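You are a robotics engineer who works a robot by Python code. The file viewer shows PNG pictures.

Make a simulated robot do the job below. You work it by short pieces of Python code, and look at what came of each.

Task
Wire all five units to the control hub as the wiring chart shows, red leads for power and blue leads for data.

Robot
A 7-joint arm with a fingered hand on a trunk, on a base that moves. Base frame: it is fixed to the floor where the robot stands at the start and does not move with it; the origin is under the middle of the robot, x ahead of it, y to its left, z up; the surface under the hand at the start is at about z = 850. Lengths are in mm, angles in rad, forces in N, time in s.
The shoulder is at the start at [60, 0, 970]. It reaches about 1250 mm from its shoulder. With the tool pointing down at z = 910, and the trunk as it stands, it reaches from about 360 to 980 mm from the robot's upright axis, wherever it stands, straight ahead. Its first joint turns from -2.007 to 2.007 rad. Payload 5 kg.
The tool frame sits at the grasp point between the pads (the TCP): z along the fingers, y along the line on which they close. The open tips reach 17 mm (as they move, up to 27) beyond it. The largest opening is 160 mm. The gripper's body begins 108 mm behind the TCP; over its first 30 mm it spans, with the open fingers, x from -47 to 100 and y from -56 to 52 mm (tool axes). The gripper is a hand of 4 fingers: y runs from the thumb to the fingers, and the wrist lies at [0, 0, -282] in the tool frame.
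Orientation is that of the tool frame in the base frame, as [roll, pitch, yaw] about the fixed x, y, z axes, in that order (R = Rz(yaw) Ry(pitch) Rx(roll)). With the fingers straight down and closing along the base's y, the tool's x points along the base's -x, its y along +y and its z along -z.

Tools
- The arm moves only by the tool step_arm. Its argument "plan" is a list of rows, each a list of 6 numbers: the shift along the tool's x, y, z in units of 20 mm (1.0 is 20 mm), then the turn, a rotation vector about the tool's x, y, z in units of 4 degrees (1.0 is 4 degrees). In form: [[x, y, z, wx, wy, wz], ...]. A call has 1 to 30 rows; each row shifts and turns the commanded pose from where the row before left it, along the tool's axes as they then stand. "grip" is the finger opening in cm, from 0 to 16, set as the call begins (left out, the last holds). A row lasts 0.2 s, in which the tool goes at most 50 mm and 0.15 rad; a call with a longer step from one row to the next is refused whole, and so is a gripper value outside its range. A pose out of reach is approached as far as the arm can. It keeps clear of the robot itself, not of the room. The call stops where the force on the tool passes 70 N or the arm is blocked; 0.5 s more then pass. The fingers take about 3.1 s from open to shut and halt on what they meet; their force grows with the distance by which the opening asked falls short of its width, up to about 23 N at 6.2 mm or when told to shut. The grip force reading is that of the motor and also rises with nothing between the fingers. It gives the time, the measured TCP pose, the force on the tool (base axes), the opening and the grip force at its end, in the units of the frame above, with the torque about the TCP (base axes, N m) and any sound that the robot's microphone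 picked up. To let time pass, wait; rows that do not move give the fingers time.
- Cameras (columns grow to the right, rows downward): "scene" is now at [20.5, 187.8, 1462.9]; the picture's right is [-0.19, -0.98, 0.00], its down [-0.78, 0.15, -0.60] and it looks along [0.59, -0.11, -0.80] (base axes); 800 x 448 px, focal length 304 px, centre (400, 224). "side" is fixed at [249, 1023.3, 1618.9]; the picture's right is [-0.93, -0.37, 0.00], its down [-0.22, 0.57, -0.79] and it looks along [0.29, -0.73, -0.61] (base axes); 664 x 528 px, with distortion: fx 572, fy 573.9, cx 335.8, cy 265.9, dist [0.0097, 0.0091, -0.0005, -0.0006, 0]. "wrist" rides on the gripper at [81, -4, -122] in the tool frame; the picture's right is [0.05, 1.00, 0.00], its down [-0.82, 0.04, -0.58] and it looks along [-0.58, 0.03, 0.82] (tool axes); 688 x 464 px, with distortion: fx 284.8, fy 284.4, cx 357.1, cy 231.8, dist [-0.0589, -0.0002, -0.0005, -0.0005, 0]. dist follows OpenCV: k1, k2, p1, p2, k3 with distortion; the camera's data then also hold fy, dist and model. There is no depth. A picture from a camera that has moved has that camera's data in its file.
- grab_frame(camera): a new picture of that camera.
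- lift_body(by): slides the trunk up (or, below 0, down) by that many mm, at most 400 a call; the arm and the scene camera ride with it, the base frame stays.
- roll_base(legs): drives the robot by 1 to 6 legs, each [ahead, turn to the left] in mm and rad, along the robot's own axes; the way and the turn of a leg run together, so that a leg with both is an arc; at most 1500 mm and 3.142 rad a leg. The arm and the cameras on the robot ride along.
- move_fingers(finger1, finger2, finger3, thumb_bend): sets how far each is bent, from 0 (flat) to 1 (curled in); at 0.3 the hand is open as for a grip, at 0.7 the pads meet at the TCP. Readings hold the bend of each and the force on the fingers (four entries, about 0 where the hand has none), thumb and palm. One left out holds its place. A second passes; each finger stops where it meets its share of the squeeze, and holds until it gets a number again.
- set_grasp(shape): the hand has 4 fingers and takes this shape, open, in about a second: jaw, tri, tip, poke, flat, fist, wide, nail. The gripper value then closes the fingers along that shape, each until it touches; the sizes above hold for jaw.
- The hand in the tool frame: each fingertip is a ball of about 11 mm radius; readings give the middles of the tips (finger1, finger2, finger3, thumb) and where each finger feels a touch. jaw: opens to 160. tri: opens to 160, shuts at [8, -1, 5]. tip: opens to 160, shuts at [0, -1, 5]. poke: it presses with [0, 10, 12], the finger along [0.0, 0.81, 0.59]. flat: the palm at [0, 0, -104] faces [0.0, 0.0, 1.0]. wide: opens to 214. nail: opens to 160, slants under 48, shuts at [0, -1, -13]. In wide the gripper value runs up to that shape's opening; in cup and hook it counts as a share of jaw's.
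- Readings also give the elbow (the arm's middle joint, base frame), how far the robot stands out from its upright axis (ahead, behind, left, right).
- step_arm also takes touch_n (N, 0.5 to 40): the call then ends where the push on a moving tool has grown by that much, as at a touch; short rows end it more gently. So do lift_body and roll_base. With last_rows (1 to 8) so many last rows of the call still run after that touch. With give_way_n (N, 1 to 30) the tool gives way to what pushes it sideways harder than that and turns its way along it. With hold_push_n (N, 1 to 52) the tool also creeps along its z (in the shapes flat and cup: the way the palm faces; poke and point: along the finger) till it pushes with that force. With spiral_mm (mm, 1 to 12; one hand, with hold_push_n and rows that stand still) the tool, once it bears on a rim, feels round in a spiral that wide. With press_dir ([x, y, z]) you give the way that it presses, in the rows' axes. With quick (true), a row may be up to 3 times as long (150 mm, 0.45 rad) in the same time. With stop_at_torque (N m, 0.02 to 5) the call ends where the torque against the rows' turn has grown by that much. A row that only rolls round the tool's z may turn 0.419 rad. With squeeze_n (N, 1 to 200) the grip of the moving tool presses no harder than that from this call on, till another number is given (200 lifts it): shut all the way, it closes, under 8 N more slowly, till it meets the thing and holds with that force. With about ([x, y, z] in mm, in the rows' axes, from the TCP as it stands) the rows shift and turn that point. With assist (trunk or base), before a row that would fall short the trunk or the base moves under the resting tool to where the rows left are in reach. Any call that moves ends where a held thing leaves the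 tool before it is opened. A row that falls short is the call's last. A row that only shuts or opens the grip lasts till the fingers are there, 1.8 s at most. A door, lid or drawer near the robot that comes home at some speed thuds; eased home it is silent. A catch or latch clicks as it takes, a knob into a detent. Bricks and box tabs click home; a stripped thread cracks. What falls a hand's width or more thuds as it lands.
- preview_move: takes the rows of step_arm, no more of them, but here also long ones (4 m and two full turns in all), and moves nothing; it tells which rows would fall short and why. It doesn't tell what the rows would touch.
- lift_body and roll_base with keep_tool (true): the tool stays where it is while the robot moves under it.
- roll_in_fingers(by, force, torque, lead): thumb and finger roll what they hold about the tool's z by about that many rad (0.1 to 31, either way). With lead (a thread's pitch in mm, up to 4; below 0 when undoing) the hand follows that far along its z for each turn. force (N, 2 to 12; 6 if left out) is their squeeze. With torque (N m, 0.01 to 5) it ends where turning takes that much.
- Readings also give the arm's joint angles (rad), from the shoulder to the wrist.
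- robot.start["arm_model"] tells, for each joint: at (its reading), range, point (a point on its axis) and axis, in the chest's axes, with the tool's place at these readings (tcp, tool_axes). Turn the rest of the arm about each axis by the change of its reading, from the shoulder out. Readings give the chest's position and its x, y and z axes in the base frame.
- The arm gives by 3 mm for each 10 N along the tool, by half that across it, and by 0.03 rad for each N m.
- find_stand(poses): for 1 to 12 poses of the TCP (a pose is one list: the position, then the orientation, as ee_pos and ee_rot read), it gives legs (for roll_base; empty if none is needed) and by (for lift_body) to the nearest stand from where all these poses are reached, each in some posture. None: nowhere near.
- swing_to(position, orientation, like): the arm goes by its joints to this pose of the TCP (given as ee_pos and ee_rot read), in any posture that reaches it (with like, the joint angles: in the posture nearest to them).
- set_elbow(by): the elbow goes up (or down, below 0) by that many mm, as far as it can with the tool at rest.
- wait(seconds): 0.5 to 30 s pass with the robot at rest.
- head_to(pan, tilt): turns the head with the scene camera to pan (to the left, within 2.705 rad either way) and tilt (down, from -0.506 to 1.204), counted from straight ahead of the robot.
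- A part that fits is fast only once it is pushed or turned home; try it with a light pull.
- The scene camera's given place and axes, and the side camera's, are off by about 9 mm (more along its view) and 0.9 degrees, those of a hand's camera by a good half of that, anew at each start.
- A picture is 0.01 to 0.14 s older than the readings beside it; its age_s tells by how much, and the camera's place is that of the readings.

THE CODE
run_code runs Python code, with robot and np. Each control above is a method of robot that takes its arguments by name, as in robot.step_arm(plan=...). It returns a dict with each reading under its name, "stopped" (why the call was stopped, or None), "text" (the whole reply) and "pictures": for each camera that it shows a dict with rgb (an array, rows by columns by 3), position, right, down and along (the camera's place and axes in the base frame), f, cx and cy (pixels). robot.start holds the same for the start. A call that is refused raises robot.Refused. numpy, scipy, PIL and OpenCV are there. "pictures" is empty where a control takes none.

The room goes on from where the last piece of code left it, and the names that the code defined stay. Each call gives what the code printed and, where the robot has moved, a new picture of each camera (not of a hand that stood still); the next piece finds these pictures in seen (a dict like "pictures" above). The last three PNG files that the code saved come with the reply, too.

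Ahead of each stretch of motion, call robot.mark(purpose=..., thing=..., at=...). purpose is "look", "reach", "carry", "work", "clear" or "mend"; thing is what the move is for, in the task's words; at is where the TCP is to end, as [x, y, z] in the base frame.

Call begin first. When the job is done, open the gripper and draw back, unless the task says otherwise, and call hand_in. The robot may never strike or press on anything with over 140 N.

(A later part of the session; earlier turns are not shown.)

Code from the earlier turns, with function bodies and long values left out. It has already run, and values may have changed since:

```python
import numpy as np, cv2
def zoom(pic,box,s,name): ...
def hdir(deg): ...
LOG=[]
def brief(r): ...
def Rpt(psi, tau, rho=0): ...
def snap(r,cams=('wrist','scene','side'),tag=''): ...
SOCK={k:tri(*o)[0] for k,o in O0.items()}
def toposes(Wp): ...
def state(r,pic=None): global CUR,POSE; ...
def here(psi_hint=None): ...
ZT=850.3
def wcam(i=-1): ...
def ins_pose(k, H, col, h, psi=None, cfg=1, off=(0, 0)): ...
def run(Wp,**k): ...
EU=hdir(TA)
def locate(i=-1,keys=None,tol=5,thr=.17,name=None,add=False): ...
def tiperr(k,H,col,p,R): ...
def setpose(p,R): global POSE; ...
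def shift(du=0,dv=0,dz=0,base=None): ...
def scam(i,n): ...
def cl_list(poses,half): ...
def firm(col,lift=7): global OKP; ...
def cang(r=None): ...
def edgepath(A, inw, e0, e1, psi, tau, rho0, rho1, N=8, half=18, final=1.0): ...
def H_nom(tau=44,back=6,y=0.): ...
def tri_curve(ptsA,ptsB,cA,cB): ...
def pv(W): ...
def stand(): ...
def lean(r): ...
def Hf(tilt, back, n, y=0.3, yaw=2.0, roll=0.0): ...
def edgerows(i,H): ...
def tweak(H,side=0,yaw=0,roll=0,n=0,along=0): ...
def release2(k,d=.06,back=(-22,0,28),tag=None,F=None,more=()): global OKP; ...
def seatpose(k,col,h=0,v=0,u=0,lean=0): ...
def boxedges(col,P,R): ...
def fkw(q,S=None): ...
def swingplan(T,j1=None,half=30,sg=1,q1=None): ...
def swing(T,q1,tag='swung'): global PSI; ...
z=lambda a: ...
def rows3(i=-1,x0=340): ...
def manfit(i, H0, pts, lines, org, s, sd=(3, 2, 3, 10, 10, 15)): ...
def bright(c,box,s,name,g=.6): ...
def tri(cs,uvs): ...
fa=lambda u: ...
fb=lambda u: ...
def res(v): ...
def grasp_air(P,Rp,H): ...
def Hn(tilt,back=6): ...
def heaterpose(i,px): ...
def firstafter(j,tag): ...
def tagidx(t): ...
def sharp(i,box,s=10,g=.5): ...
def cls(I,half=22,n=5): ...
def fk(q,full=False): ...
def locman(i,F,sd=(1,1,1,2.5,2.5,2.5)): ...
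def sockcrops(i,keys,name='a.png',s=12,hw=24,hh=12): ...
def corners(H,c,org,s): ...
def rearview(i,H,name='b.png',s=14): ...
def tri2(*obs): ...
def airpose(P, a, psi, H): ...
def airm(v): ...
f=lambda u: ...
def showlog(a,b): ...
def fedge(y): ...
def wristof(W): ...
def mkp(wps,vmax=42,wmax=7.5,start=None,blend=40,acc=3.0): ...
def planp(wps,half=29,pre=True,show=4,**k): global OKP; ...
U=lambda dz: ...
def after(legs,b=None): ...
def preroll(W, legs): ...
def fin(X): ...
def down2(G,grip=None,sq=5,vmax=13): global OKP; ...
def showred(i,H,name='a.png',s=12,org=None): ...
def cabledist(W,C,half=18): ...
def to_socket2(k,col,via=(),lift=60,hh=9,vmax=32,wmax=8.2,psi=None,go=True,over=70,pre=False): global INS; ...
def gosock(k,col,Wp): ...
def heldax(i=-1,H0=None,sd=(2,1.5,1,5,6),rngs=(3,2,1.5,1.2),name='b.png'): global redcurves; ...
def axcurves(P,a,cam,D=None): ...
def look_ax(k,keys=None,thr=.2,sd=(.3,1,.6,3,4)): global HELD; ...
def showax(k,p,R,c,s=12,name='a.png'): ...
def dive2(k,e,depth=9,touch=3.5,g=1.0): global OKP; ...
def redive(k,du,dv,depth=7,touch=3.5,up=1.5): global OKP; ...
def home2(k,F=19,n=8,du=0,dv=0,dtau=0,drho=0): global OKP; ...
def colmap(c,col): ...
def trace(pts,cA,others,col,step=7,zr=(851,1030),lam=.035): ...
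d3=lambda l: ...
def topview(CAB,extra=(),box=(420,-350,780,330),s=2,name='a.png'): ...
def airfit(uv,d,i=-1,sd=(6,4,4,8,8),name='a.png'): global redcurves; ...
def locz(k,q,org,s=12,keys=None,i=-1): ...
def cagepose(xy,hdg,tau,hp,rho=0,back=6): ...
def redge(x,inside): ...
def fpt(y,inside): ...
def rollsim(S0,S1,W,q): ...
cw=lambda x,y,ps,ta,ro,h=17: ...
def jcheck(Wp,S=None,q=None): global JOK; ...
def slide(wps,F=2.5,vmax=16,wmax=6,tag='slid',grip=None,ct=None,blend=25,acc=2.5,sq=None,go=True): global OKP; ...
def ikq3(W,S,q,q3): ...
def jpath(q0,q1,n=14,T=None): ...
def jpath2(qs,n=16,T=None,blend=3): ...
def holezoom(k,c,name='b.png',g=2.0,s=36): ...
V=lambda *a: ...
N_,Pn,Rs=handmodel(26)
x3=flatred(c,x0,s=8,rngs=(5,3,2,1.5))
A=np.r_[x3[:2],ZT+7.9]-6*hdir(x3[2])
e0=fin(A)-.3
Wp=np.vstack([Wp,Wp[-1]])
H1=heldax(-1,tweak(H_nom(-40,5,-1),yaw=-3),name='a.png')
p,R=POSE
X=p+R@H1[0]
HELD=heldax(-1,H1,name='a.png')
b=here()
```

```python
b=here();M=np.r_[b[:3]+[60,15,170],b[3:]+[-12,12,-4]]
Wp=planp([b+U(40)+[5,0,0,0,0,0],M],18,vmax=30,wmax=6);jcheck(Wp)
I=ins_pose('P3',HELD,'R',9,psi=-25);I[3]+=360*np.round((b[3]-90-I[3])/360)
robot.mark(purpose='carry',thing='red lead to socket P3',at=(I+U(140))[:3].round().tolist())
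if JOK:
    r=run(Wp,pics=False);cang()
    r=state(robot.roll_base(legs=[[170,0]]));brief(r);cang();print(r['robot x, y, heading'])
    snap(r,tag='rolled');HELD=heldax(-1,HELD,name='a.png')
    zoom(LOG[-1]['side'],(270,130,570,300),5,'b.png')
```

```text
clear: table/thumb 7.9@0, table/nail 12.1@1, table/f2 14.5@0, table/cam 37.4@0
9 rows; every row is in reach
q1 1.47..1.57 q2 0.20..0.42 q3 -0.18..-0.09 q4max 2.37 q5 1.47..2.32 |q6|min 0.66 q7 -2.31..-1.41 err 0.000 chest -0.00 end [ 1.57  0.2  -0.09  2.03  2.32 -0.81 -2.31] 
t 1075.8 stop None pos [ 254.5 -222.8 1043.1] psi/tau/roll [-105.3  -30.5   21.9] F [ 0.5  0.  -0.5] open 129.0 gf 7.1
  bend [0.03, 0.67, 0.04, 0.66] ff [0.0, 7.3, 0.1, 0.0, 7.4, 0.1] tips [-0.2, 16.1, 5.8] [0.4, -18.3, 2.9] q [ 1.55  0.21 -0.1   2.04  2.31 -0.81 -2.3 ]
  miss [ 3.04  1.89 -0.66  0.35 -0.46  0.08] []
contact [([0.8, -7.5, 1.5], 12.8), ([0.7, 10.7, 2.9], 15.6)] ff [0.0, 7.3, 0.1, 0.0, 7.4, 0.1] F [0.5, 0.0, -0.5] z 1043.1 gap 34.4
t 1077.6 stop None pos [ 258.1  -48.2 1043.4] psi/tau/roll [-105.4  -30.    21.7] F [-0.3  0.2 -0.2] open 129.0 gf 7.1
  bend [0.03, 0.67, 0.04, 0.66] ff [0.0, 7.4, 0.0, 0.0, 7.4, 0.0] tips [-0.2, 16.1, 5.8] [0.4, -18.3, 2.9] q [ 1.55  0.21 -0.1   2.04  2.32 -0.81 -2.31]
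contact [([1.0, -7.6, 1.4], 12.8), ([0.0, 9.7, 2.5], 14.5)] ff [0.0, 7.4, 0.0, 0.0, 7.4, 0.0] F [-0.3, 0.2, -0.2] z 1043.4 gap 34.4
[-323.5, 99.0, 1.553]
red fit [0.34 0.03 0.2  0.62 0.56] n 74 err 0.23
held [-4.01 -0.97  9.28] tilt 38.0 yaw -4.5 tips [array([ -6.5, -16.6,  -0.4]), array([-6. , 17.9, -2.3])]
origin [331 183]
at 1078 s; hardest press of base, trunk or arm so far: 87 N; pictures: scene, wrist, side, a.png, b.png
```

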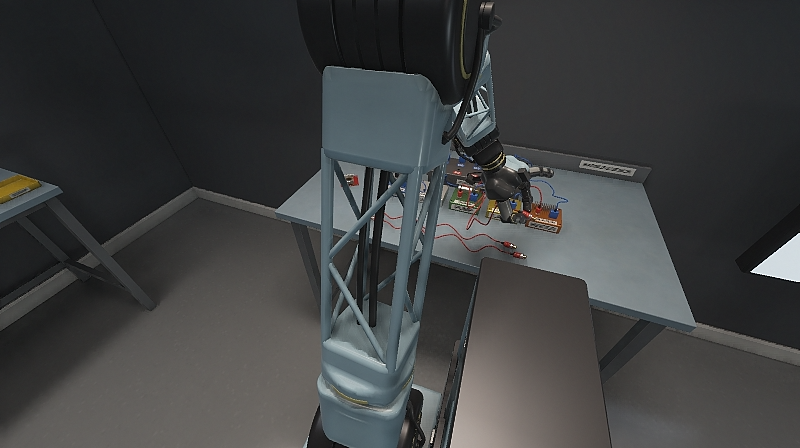

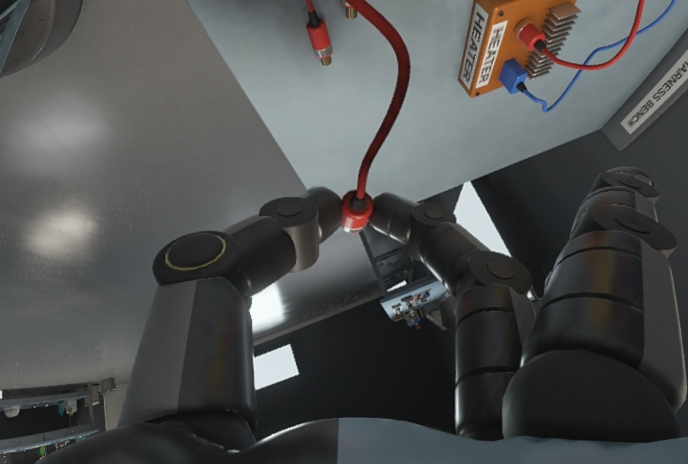

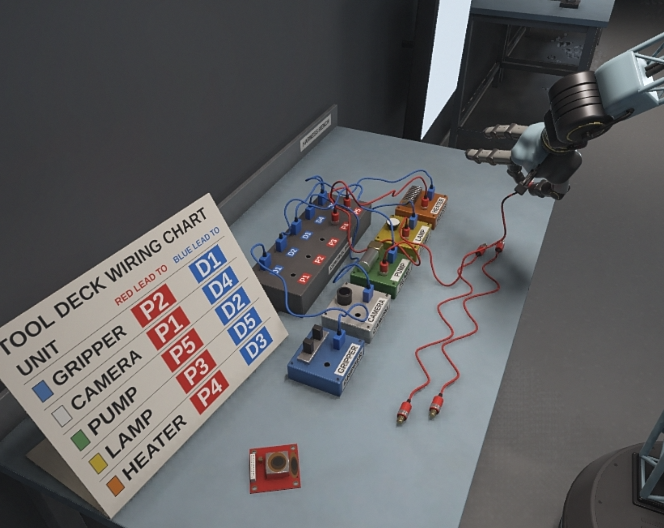

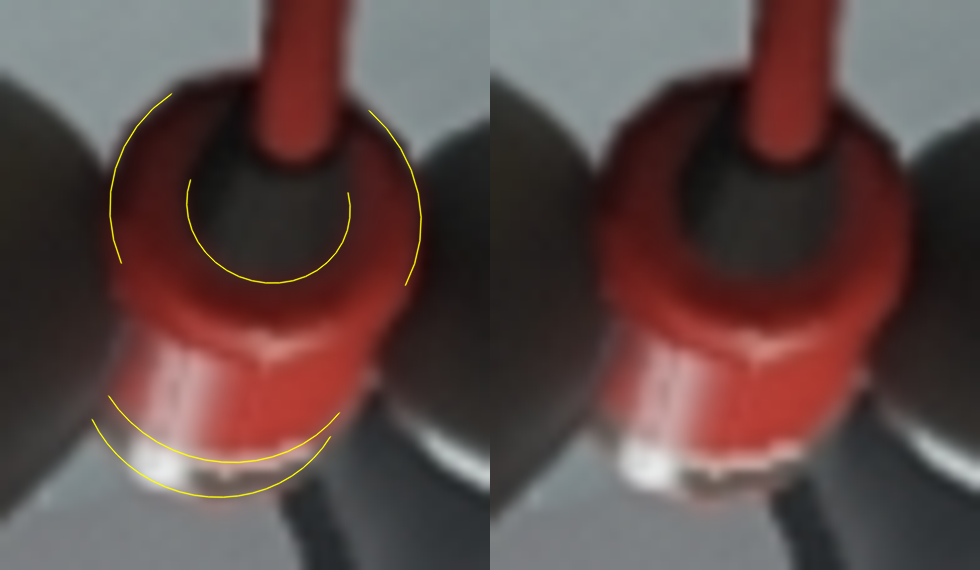

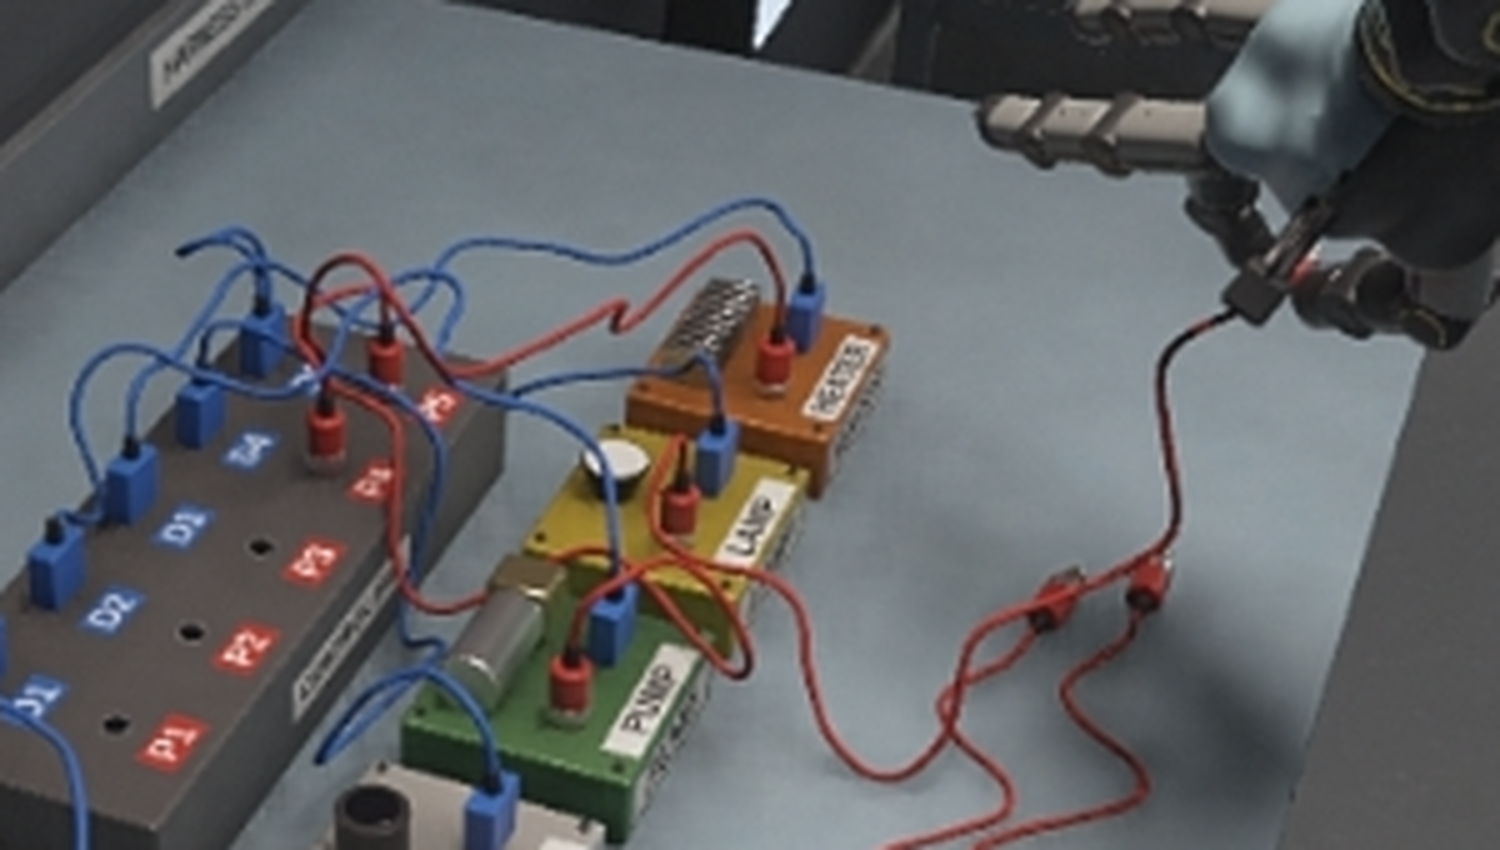

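```python
c38=wcam(338);cs=scam(-1,'side')
A=np.array([(370,455),(250,462),(120,488),(10,535),(10,757),(100,752),(240,712),(520,778),(600,765),(680,670),(760,592),(860,600)])/2-.5
B=np.array([(325,395),(310,340),(308,290),(350,258),(385,285),(420,335),(455,375),(520,360),(620,302),(622,328),(700,260),(745,235),(780,290)])/5+[270,130]-.5
o=tri_curve(A,B,c38,cs)
print('pump blue');A=np.array([(215,290),(260,390),(310,468),(380,440),(455,432)])/2-.5
B=np.array([(85,375),(130,348),(200,372),(280,395),(320,370),(350,320),(400,283),(445,275),(460,305),(440,355),(490,385),(560,408),(605,460),(615,560)])/5+[270,130]-.5
o2=tri_curve(A,B,c38,cs)
```

```text
[184.5 227. ] [ 616.   28. 1003.] 0.1
[124.5 230.5] [635.  63. 992.] 0.3
[ 59.5 243.5] [ 629.   79. 1019.] 0.2
[  4.5 267. ] [ 622.   95. 1033.] 0.2
[  4.5 378. ] [ 577.  104. 1038.] 0.5
[ 49.5 375.5] [ 573.   97. 1025.] 0.1
[119.5 355.5] [ 570.   80. 1005.] 0.3
[259.5 388.5] [ 524.   26. 1004.] 0.3
[299.5 382. ] [ 517.    8. 1003.] 0.0
[339.5 334.5] [526. -20. 985.] 0.3
[379.5 295.5] [531. -57. 952.] 0.1
[429.5 299.5] [514. -84. 966.] 0.1
pump blue
[107.  144.5] [711.  67. 970.] 0.0
[129.5 194.5] [672.  66. 965.] 0.1
[154.5 233.5] [635.  57. 972.] 0.3
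[189.5 219.5] [627.  29. 985.] 0.2
[227.  215.5] [618.   8. 988.] 0.1
at 1078 s; hardest press of base, trunk or arm so far: 87 N; pictures: none, as the robot has not moved
```

```python
b=here();INS=ins_pose('P3',HELD,'R',9,psi=-25);INS[3]+=360*np.round((b[3]-90-INS[3])/360)
Wp=planp([INS+[-90,-25,175,0,0,0],INS+U(135)],18,vmax=34,wmax=7);Q=jcheck(Wp);jcheck(mkp([INS-U(19)],start=Wp[-1]),None,Q[-1])
for w in Wp[::3]:
    X=w[:3]+Pn@Rpt(*w[3:]).T;i=(X[:,2]-Rs).argmin();print(w.round(),N_[i],X[i].round())
if JOK:
    r=run(Wp,tag='above P3');cang();HELD=heldax(-1,HELD,name='a.png');zoom(LOG[-1]['side'],(250,100,490,300),5,'b.png');zoom(LOG[-1]['wrist'],(0,0,688,464),2,'c.png')
```

```text
clear: plug D3/nail 136.6@21, chart/thumb 137.0@21, plug D3/thumb 140.9@21, plug D2/nail 141.1@21
21 rows; every row is in reach
q1 1.26..1.62 q2 0.21..0.65 q3 -0.33..-0.00 q4max 2.04 q5 2.32..2.52 |q6|min 0.39 q7 -2.31..-0.49 err 0.000 chest 0.01 end [ 1.31  0.65 -0.28  1.38  2.4  -0.44 -0.51] 
q1 1.15..1.31 q2 0.65..0.85 q3 -0.52..-0.28 q4max 1.48 q5 2.30..2.40 |q6|min 0.19 q7 -0.51..-0.21 err 0.000 chest -0.16 end [ 1.15  0.85 -0.52  1.48  2.3  -0.19 -0.21] 
[ 258.  -49. 1042. -105.  -30.   22.] nail [ 237.  -46. 1013.]
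[ 291.  -34. 1052. -116.  -21.   27.] nail [ 275.  -25. 1021.]
[ 346.   -9. 1069. -137.   -3.   32.] nail [ 340.    7. 1036.]
[ 401.   16. 1085. -160.   16.   32.] nail [ 393.   29. 1052.]
[ 456.   41. 1101. -180.   33.   25.] nail [ 459.   60. 1071.]
[ 511.   66. 1117. -196.   46.   13.] nail [ 525.   88. 1092.]
[ 584.   92. 1111. -205.   52.    5.] nail [ 605.  114. 1091.]
[ 636.  107. 1088. -205.   52.    5.] nail [ 657.  129. 1068.]
t 1082.5 stop None pos [ 635.9  107.6 1087.9] psi/tau/roll [154.9  52.2   4.6] F [ 0.3 -0.1 -0.3] open 129.0 gf 7.2
  bend [0.03, 0.67, 0.04, 0.66] ff [0.0, 7.4, 0.0, 0.0, 7.4, 0.0] tips [-0.2, 16.1, 5.8] [0.4, -18.3, 2.9] q [ 1.26  0.65 -0.34  1.39  2.46 -0.42 -0.55]
  miss [ 0.17  1.24  1.17 -0.02  0.23 -0.01] []
contact [([1.4, -7.6, 1.6], 15.6), ([-0.1, 9.5, 3.2], 18.6)] ff [0.0, 7.4, 0.0, 0.0, 7.4, 0.0] F [0.3, -0.1, -0.3] z 1087.9 gap 34.4
red fit [-0.68  0.01 -0.06 -1.25  0.96] n 78 err 0.21
held [-3.57 -0.81  8.75] tilt 37.0 yaw -3.3 tips [array([ -5.4, -16.6,  -0.3]), array([-5.7, 17.8, -2.3])]
origin [332 183]
at 1083 s; hardest press of base, trunk or arm so far: 87 N; pictures: scene, wrist, side, a.png, b.png, c.png
```

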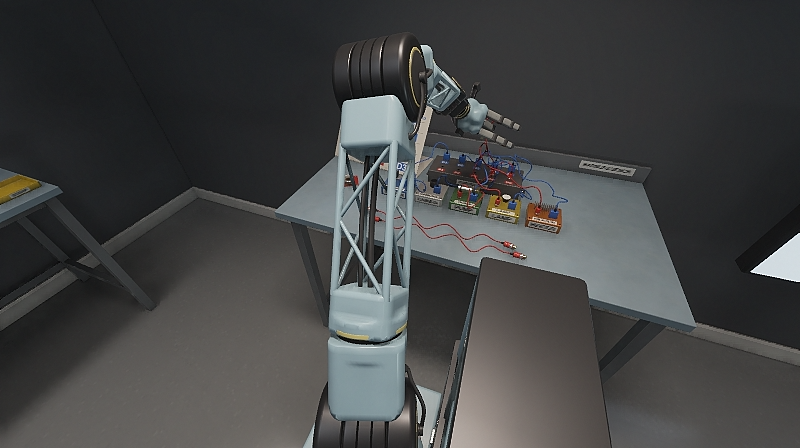

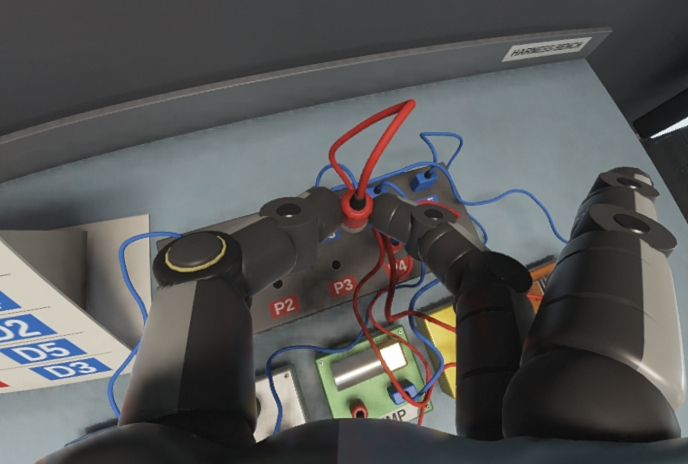

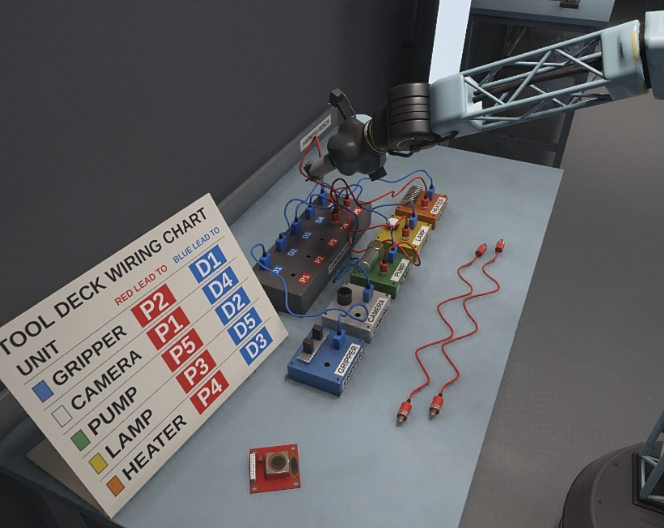

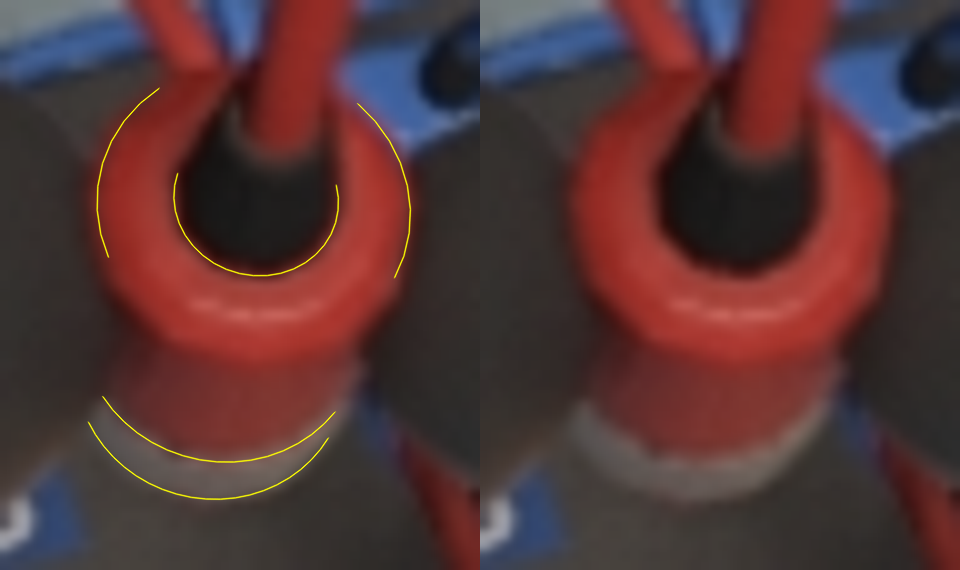

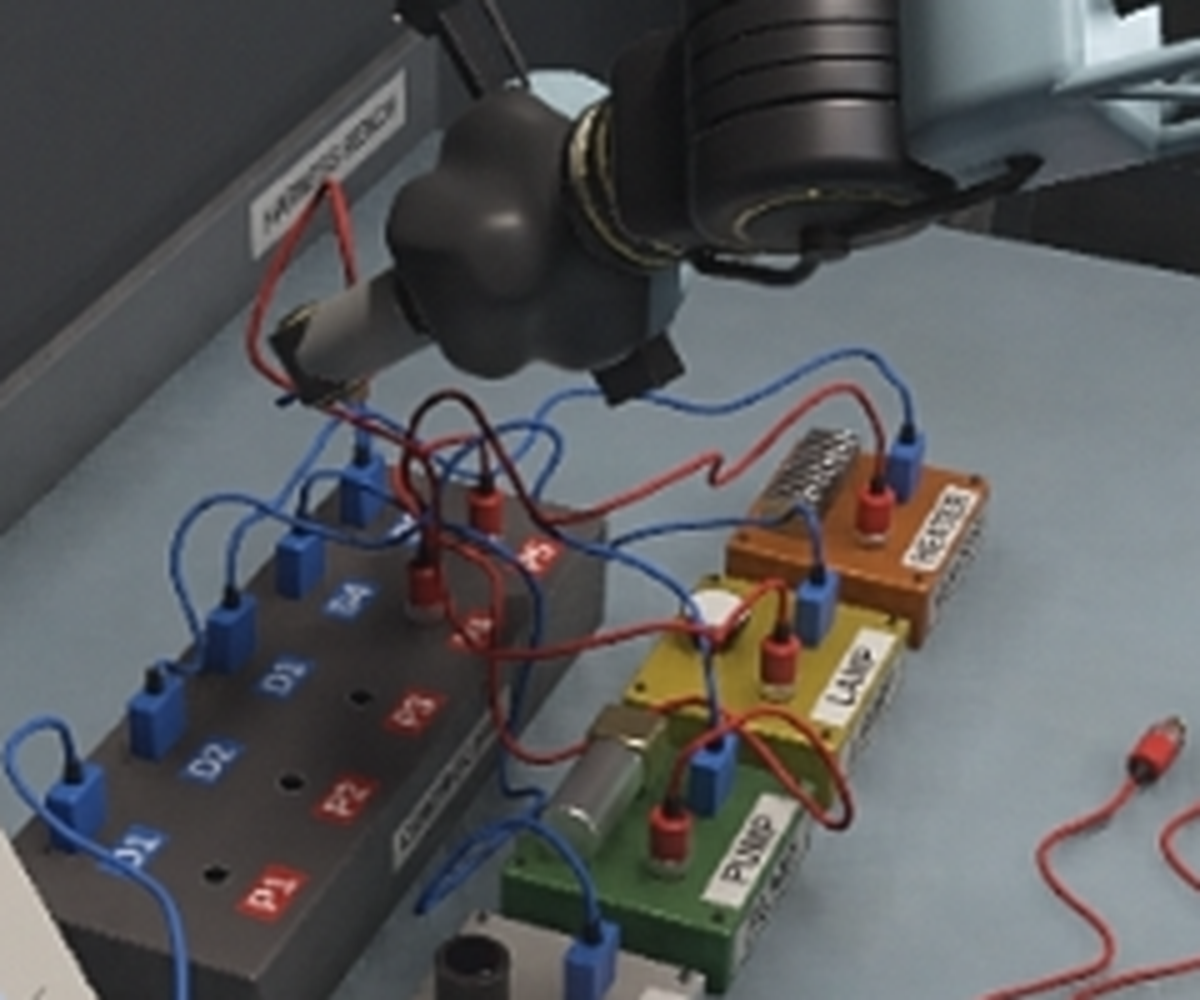

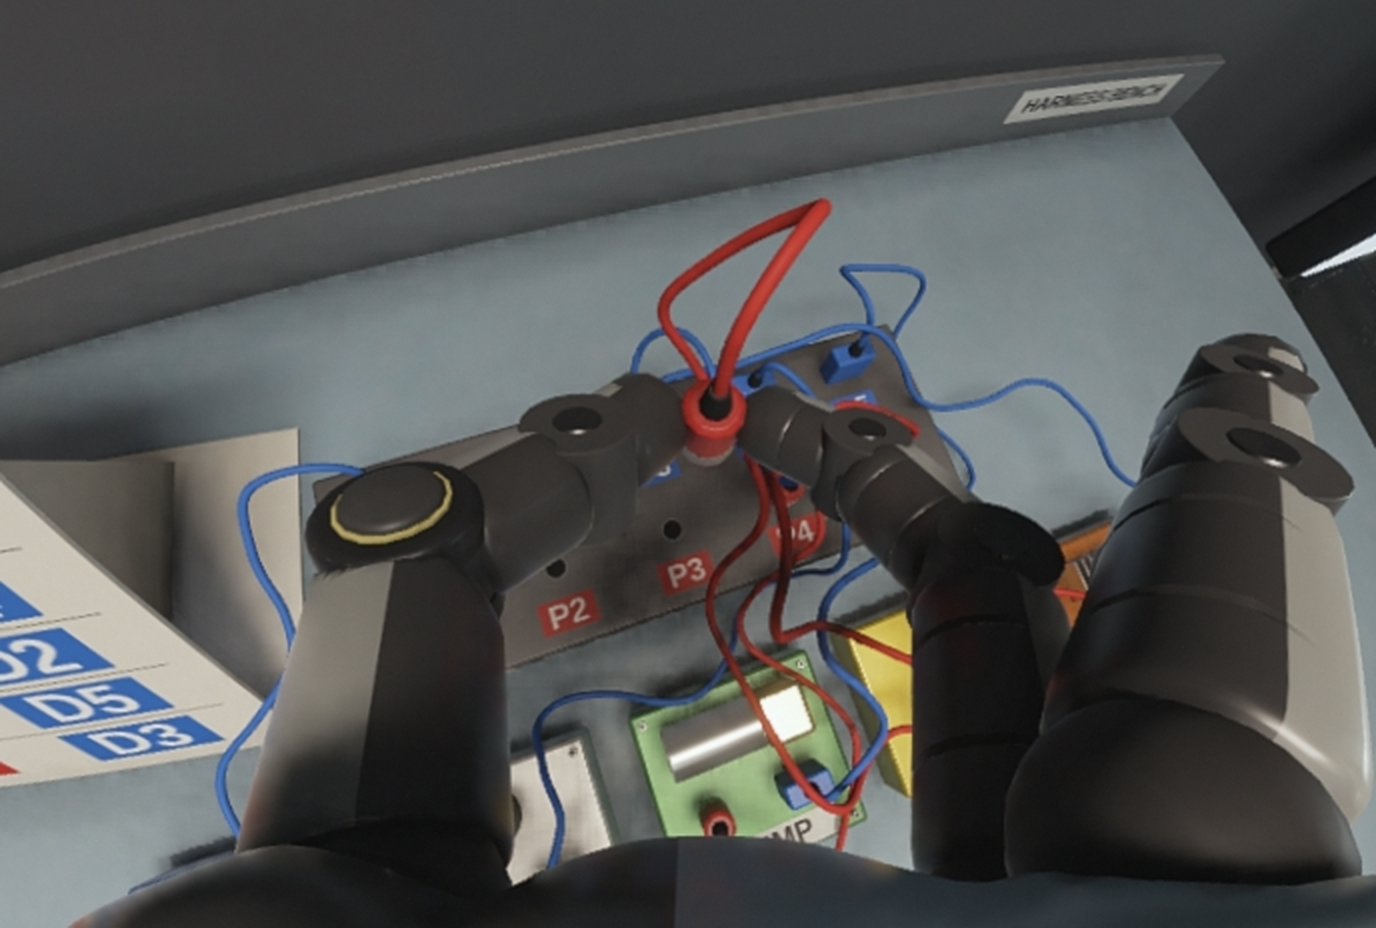

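```python
p,R,c=locate(-1,['P1','P2','P3'],thr=.25,tol=7);setpose(p,R);cs=scam(-1,'side')
A=np.array([(760,290),(822,207),(740,245),(665,305),(698,370),(752,462),(763,505),(740,545),(712,590),(722,655),(780,758),(835,810)])/2-.5
B=np.array([(350,275),(330,182),(285,245),(255,320),(265,375),(320,405),(400,435),(430,470),(435,540),(450,615),(490,652),(560,648),(680,622),(715,635),(745,600),(775,583)])/5+[250,100]-.5
o=tri_curve(A,B,c,cs);print('tip',p+R@(HELD[0]+23.8*HELD[1][:,0]),SOCK['P3'])
print('heater red');A=np.array([(775,475),(785,540),(783,600),(780,635),(830,630),(900,655)])/2-.5
B=np.array([(425,540),(405,470),(415,420),(450,395),(480,425),(520,480),(550,520),(620,500),(712,457)])/5+[250,100]-.5
o2=tri_curve(A,B,c,cs)
for q3 in(-.15,0,.1):
    q,e_=ikq3(here(),stand(),CUR['joint angles'],q3);print(q.round(2));jcheck(mkp([INS-U(19)]),None,q)
print(CUR['elbow'])
```

```text
locate [ 1.52  0.08  0.13 -0.25  2.83  0.44] {'P2': (np.float64(0.19), [-0.1, -0.5]), 'P3': (np.float64(0.08), [0.1, 0.1])}
[379.5 144.5] [ 707.   45. 1021.] 0.6
[410.5 103. ] [ 701.   37. 1076.] 0.0
[369.5 122. ] [ 694.   71. 1078.] 1.5
[332. 152.] [ 685.  100. 1072.] 0.4
[348.5 184.5] [ 672.   91. 1044.] 0.3
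[375.5 230.5] [ 637.   82. 1030.] 0.4
[381. 252.] [ 622.   82. 1019.] 0.0
[369.5 272. ] [ 613.   92. 1000.] 0.0
[355.5 294.5] [601. 105. 966.] 0.0
[360.5 327. ] [572. 111. 956.] 0.3
[389.5 378.5] [526. 107. 973.] 0.9
[417.  404.5] [498.  94. 974.] 0.1
tip [ 639.59  104.25 1057.28] [640.94 105.23 911.34]
heater red
[387. 237.] [ 632.   71. 1014.] 0.0
[392.  269.5] [ 605.   91. 1055.] 0.0
[391.  299.5] [ 588.   96. 1045.] 0.1
[389.5 317. ] [ 578.  100. 1036.] 0.1
[414.5 314.5] [567.  71. 997.] 0.0
[449.5 327. ] [547.  49. 998.] 0.1
[ 1.39  0.63 -0.15  1.39  2.26 -0.48 -0.42]
q1 1.22..1.39 q2 0.63..0.82 q3 -0.41..-0.15 q4max 1.48 q5 2.08..2.26 |q6|min 0.24 q7 -0.42..-0.04 err 0.000 chest -0.11 end [ 1.22  0.82 -0.41  1.48  2.08 -0.24 -0.04] 
[ 1.48  0.63  0.    1.39  2.12 -0.53 -0.35]
q1 1.33..1.48 q2 0.63..0.79 q3 -0.24..0.00 q4max 1.48 q5 1.86..2.12 |q6|min 0.33 q7 -0.35..0.08 err 0.000 chest -0.06 end [ 1.33  0.79 -0.24  1.48  1.86 -0.33  0.08] 
[ 1.55  0.63  0.1   1.39  2.04 -0.56 -0.31]
q1 1.41..1.55 q2 0.63..0.78 q3 -0.11..0.10 q4max 1.48 q5 1.76..2.04 |q6|min 0.39 q7 -0.31..0.13 err 0.000 chest -0.02 end [ 1.41  0.78 -0.11  1.48  1.76 -0.39  0.13] 
[4.2, 238.3, 1414.0]
at 1083 s; hardest press of base, trunk or arm so far: 87 N; pictures: none, as the robot has not moved
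```

```python
r=state(robot.set_elbow(by=15));brief(r);cang()
snap(r,cams=('wrist',),tag='elbow');p,R,c=locate(-1,['P1','P2','P3'],thr=.25,tol=7);setpose(p,R)
INS=ins_pose('P3',HELD,'R',9,psi=-25);b=here();INS[3]+=360*np.round((b[3]-INS[3])/360)
Wp=planp([shift(0,9,85,INS),shift(0,8,42,INS)],18,vmax=18,acc=2,blend=10);Q=jcheck(Wp)
robot.mark(purpose='carry',thing='red lead to socket P3',at=INS[:3].round().tolist())
if JOK: r=run(Wp,tag='above P3');cang();zoom(LOG[-1]['side'],(250,130,450,300),6,'b.png');zoom(LOG[-1]['wrist'],(200,60,540,420),3,'c.png')
```

```text
t 1083.3 stop None pos [ 636.   108.1 1088. ] psi/tau/roll [154.9  52.2   4.6] F [0.8 0.8 0.5] open 129.0 gf 7.3
  bend [0.03, 0.67, 0.04, 0.66] ff [0.0, 7.4, 0.0, 0.0, 7.4, 0.1] tips [-0.2, 16.1, 5.8] [0.4, -18.3, 2.9] q [ 1.29  0.64 -0.3   1.39  2.41 -0.44 -0.51]
contact [([0.9, -7.4, 1.1], 10.9), ([1.5, 9.9, 3.3], 20.1)] ff [0.0, 7.4, 0.0, 0.0, 7.4, 0.1] F [0.8, 0.8, 0.5] z 1088.0 gap 34.4
locate [ 1.21  0.71 -0.15 -1.55  2.23  0.35] {'P2': (np.float64(0.18), [-0.2, -0.3]), 'P3': (np.float64(0.08), [0.1, 0.1])}
clear: plug D3/nail 57.8@7, plug D3/thumb 60.6@7, plug P4/f2 61.1@7, plug D2/nail 62.8@7
7 rows; every row is in reach
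q1 1.18..1.29 q2 0.65..0.76 q3 -0.46..-0.30 q4max 1.47 q5 2.33..2.41 |q6|min 0.26 q7 -0.51..-0.29 err 0.000 chest -0.17 end [ 1.18  0.76 -0.46  1.47  2.33 -0.26 -0.29] 
t 1085.2 stop None pos [636.9 115.1 993.3] psi/tau/roll [155.4  53.    3.3] F [ 0.2 -0.4  0.4] open 129.0 gf 7.7
  bend [0.03, 0.67, 0.04, 0.66] ff [0.0, 7.5, 0.0, 0.0, 7.4, 0.1] tips [-0.2, 16.1, 5.8] [0.4, -18.3, 2.9] q [ 1.19  0.75 -0.44  1.47  2.3  -0.26 -0.27]
  miss [ 2.09  3.16  0.18  0.48 -0.11  0.05] []
contact [([1.5, -7.4, 0.7], 12.6), ([0.0, 10.0, 3.1], 17.2)] ff [0.0, 7.5, 0.0, 0.0, 7.4, 0.1] F [0.2, -0.4, 0.4] z 993.3 gap 34.4
at 1085 s; hardest press of base, trunk or arm so far: 87 N; pictures: scene, wrist, side, b.png, c.png
```

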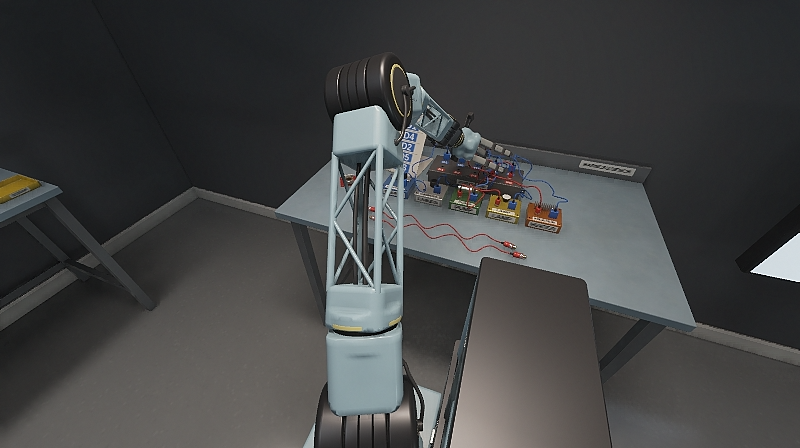

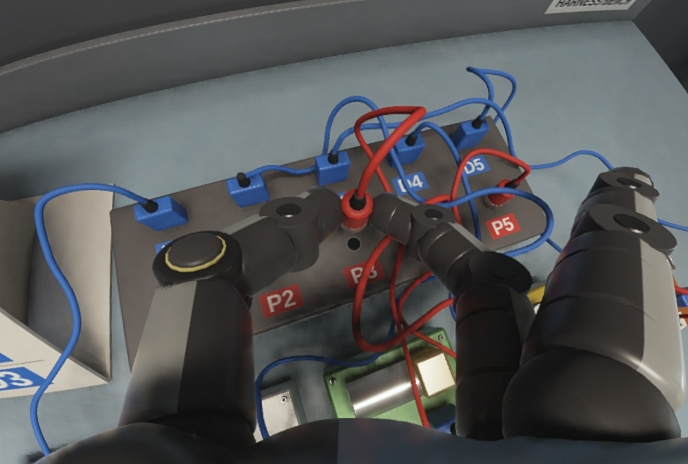

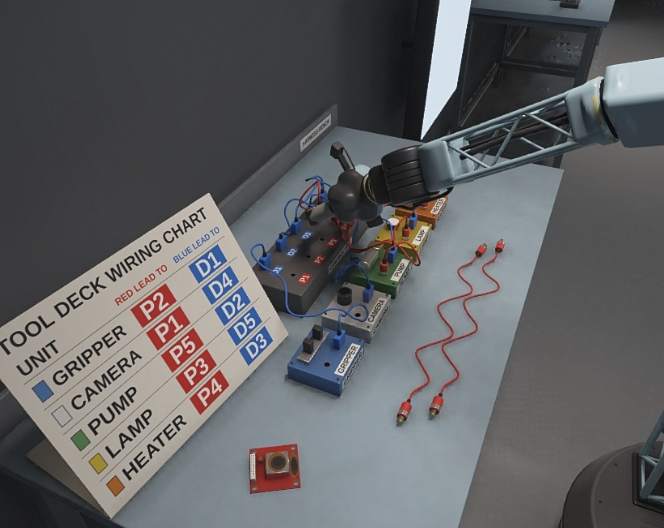

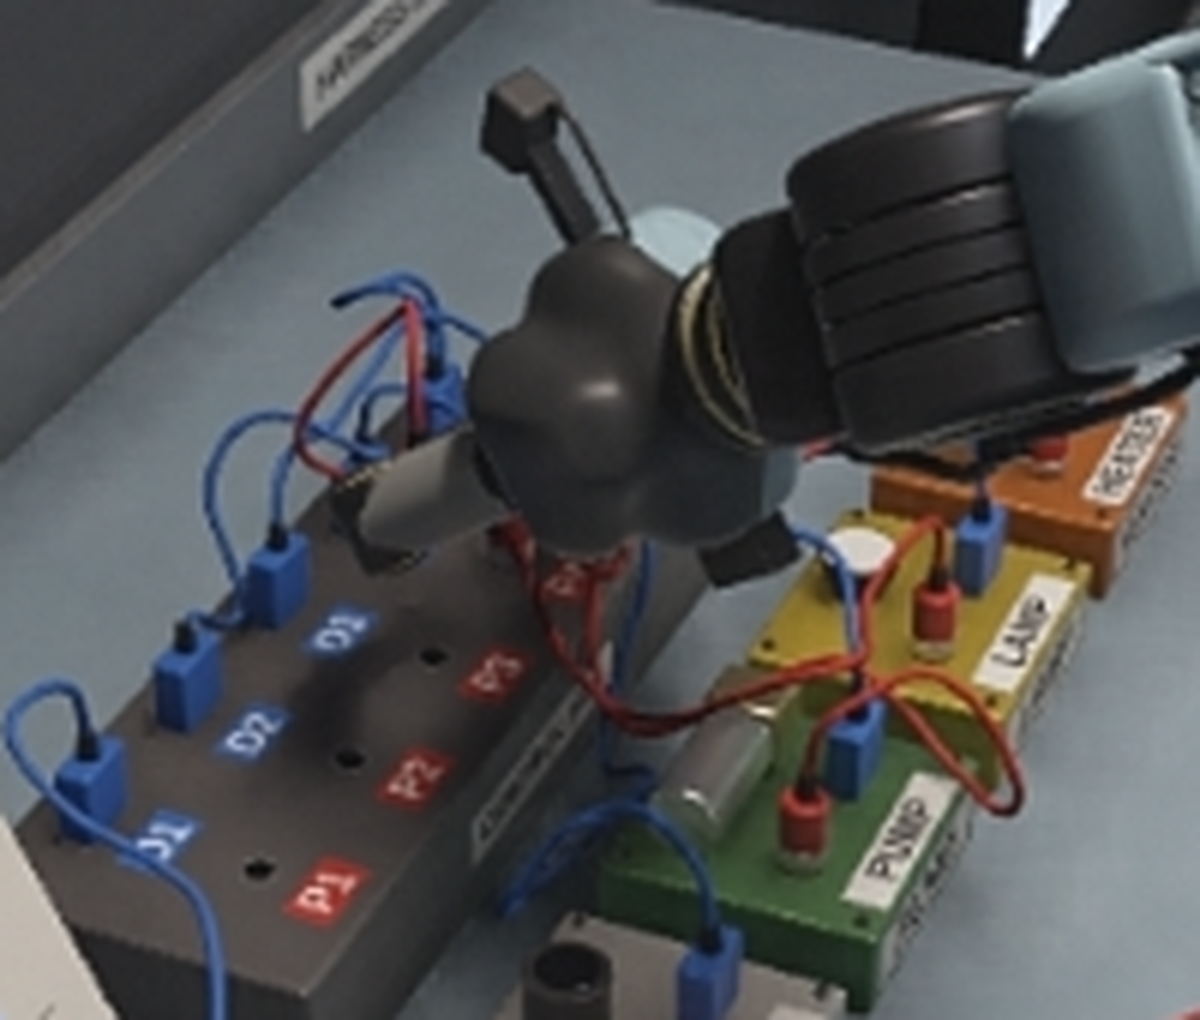

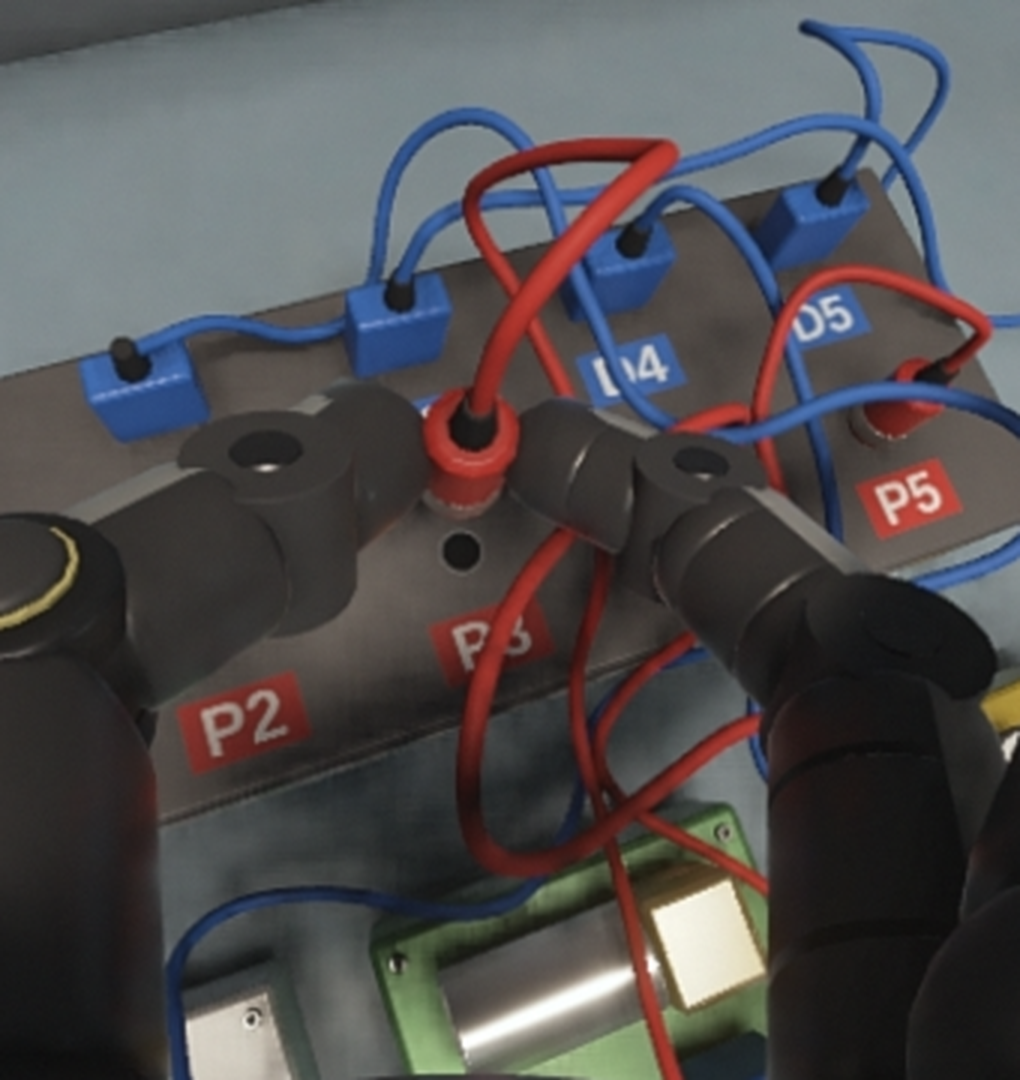

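```python
print(CUR['elbow']);r=state(robot.set_elbow(by=130));brief(r);cang();print(r['elbow'])
snap(r,cams=('wrist',),tag='elbow');p,R,c=locate(-1,['P1','P2','P3'],thr=.25,tol=7);setpose(p,R);HELD=heldax(-1,HELD,name=None);e=tiperr('P3',HELD,'R',p,R)
INS=ins_pose('P3',HELD,'R',9,psi=-25);b=here();INS[3]+=360*np.round((b[3]-INS[3])/360)
Wp=planp([shift(0,5,18,INS),INS],18,vmax=11,acc=2,blend=8);Wp=np.vstack([Wp,INS]);Q=jcheck(Wp)
if JOK and Q[-1][0]>1.18: r=run(Wp,tag='hover P3');cang();e=look_ax('P3',keys=['P1','P2','P3'],thr=.25);zoom(LOG[-1]['wrist'],(250,120,480,330),4,'c.png')
```

```text
[27.9, 273.7, 1380.9]
t 1086.2 stop None pos [637.1 114.9 994.4] psi/tau/roll [155.2  52.9   3.4] F [ 0.7 -0.3  0.6] open 128.9 gf 7.7
  bend [0.03, 0.67, 0.04, 0.66] ff [0.0, 7.4, 0.0, 0.0, 7.4, 0.1] tips [-0.2, 16.1, 5.8] [0.4, -18.3, 2.9] q [ 1.26  0.73 -0.34  1.47  2.13 -0.3  -0.16]
contact [([1.4, -7.3, 0.7], 12.1), ([0.6, 10.5, 2.8], 15.3)] ff [0.0, 7.4, 0.0, 0.0, 7.4, 0.1] F [0.7, -0.3, 0.6] z 994.4 gap 34.4
[30.3, 250.4, 1384.8]
locate [ 2.88 -0.34  0.03  0.48  2.22 -0.08] {'P3': (np.float64(0.05), [0.0, -0.0])}
red fit [-0.33 -0.01 -0.09  0.15 -0.26] n 75 err 0.19
held [-3.35 -0.79  8.49] tilt 37.3 yaw -3.4 tips [array([ -5.1, -16.6,  -0.2]), array([-5.3, 17.9, -2.2])]
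tip rel. socket (u,v,h) [ 0.22  6.54 51.92] lean u,v [ 0.29 -0.07] yaw -21.3
clear: hub/nail 22.3@6, hub/thumb 25.1@6, hub/f2 27.5@6, plug P4/f2 30.0@6
6 rows; every row is in reach
q1 1.21..1.26 q2 0.73..0.79 q3 -0.42..-0.34 q4max 1.49 q5 2.09..2.13 |q6|min 0.24 q7 -0.16..-0.05 err 0.000 chest -0.21 end [ 1.21  0.79 -0.42  1.49  2.09 -0.24 -0.05] 
t 1087.8 stop None pos [637.7 109.7 952.1] psi/tau/roll [154.9  52.8   3.4] F [1.1 0.4 0.9] open 128.9 gf 7.4
  bend [0.03, 0.68, 0.04, 0.66] ff [0.0, 7.5, 0.0, 0.0, 7.5, 0.1] tips [-0.2, 16.1, 5.8] [0.4, -18.3, 2.9] q [ 1.22  0.8  -0.42  1.48  2.09 -0.24 -0.04]
  miss [ 3.82  0.88  0.34 -0.04  0.2  -0.05] []
contact [([1.2, -6.7, 1.1], 13.7), ([0.7, 10.8, 2.8], 15.0)] ff [0.0, 7.5, 0.0, 0.0, 7.5, 0.1] F [1.1, 0.4, 0.9] z 952.1 gap 34.4
locate [ 0.49  1.16  0.13 -0.92  0.58 -0.86] {'P1': (np.float64(0.06), [0.0, 0.0])}
red fit [-0.01  0.13 -0.02  0.29  0.15] n 78 err 0.24
held [-3.35 -0.94  8.46] tilt 37.1 yaw -3.7 tips [array([ -5.2, -16.7,  -0.2]), array([-5.2, 17.7, -2.2])]
tip rel. socket (u,v,h) [2.52 1.18 8.9 ] lean u,v [0.1  0.28] yaw -21.7
origin [332 184]
at 1088 s; hardest press of base, trunk or arm so far: 87 N; pictures: scene, wrist, side, a.png, c.png
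```

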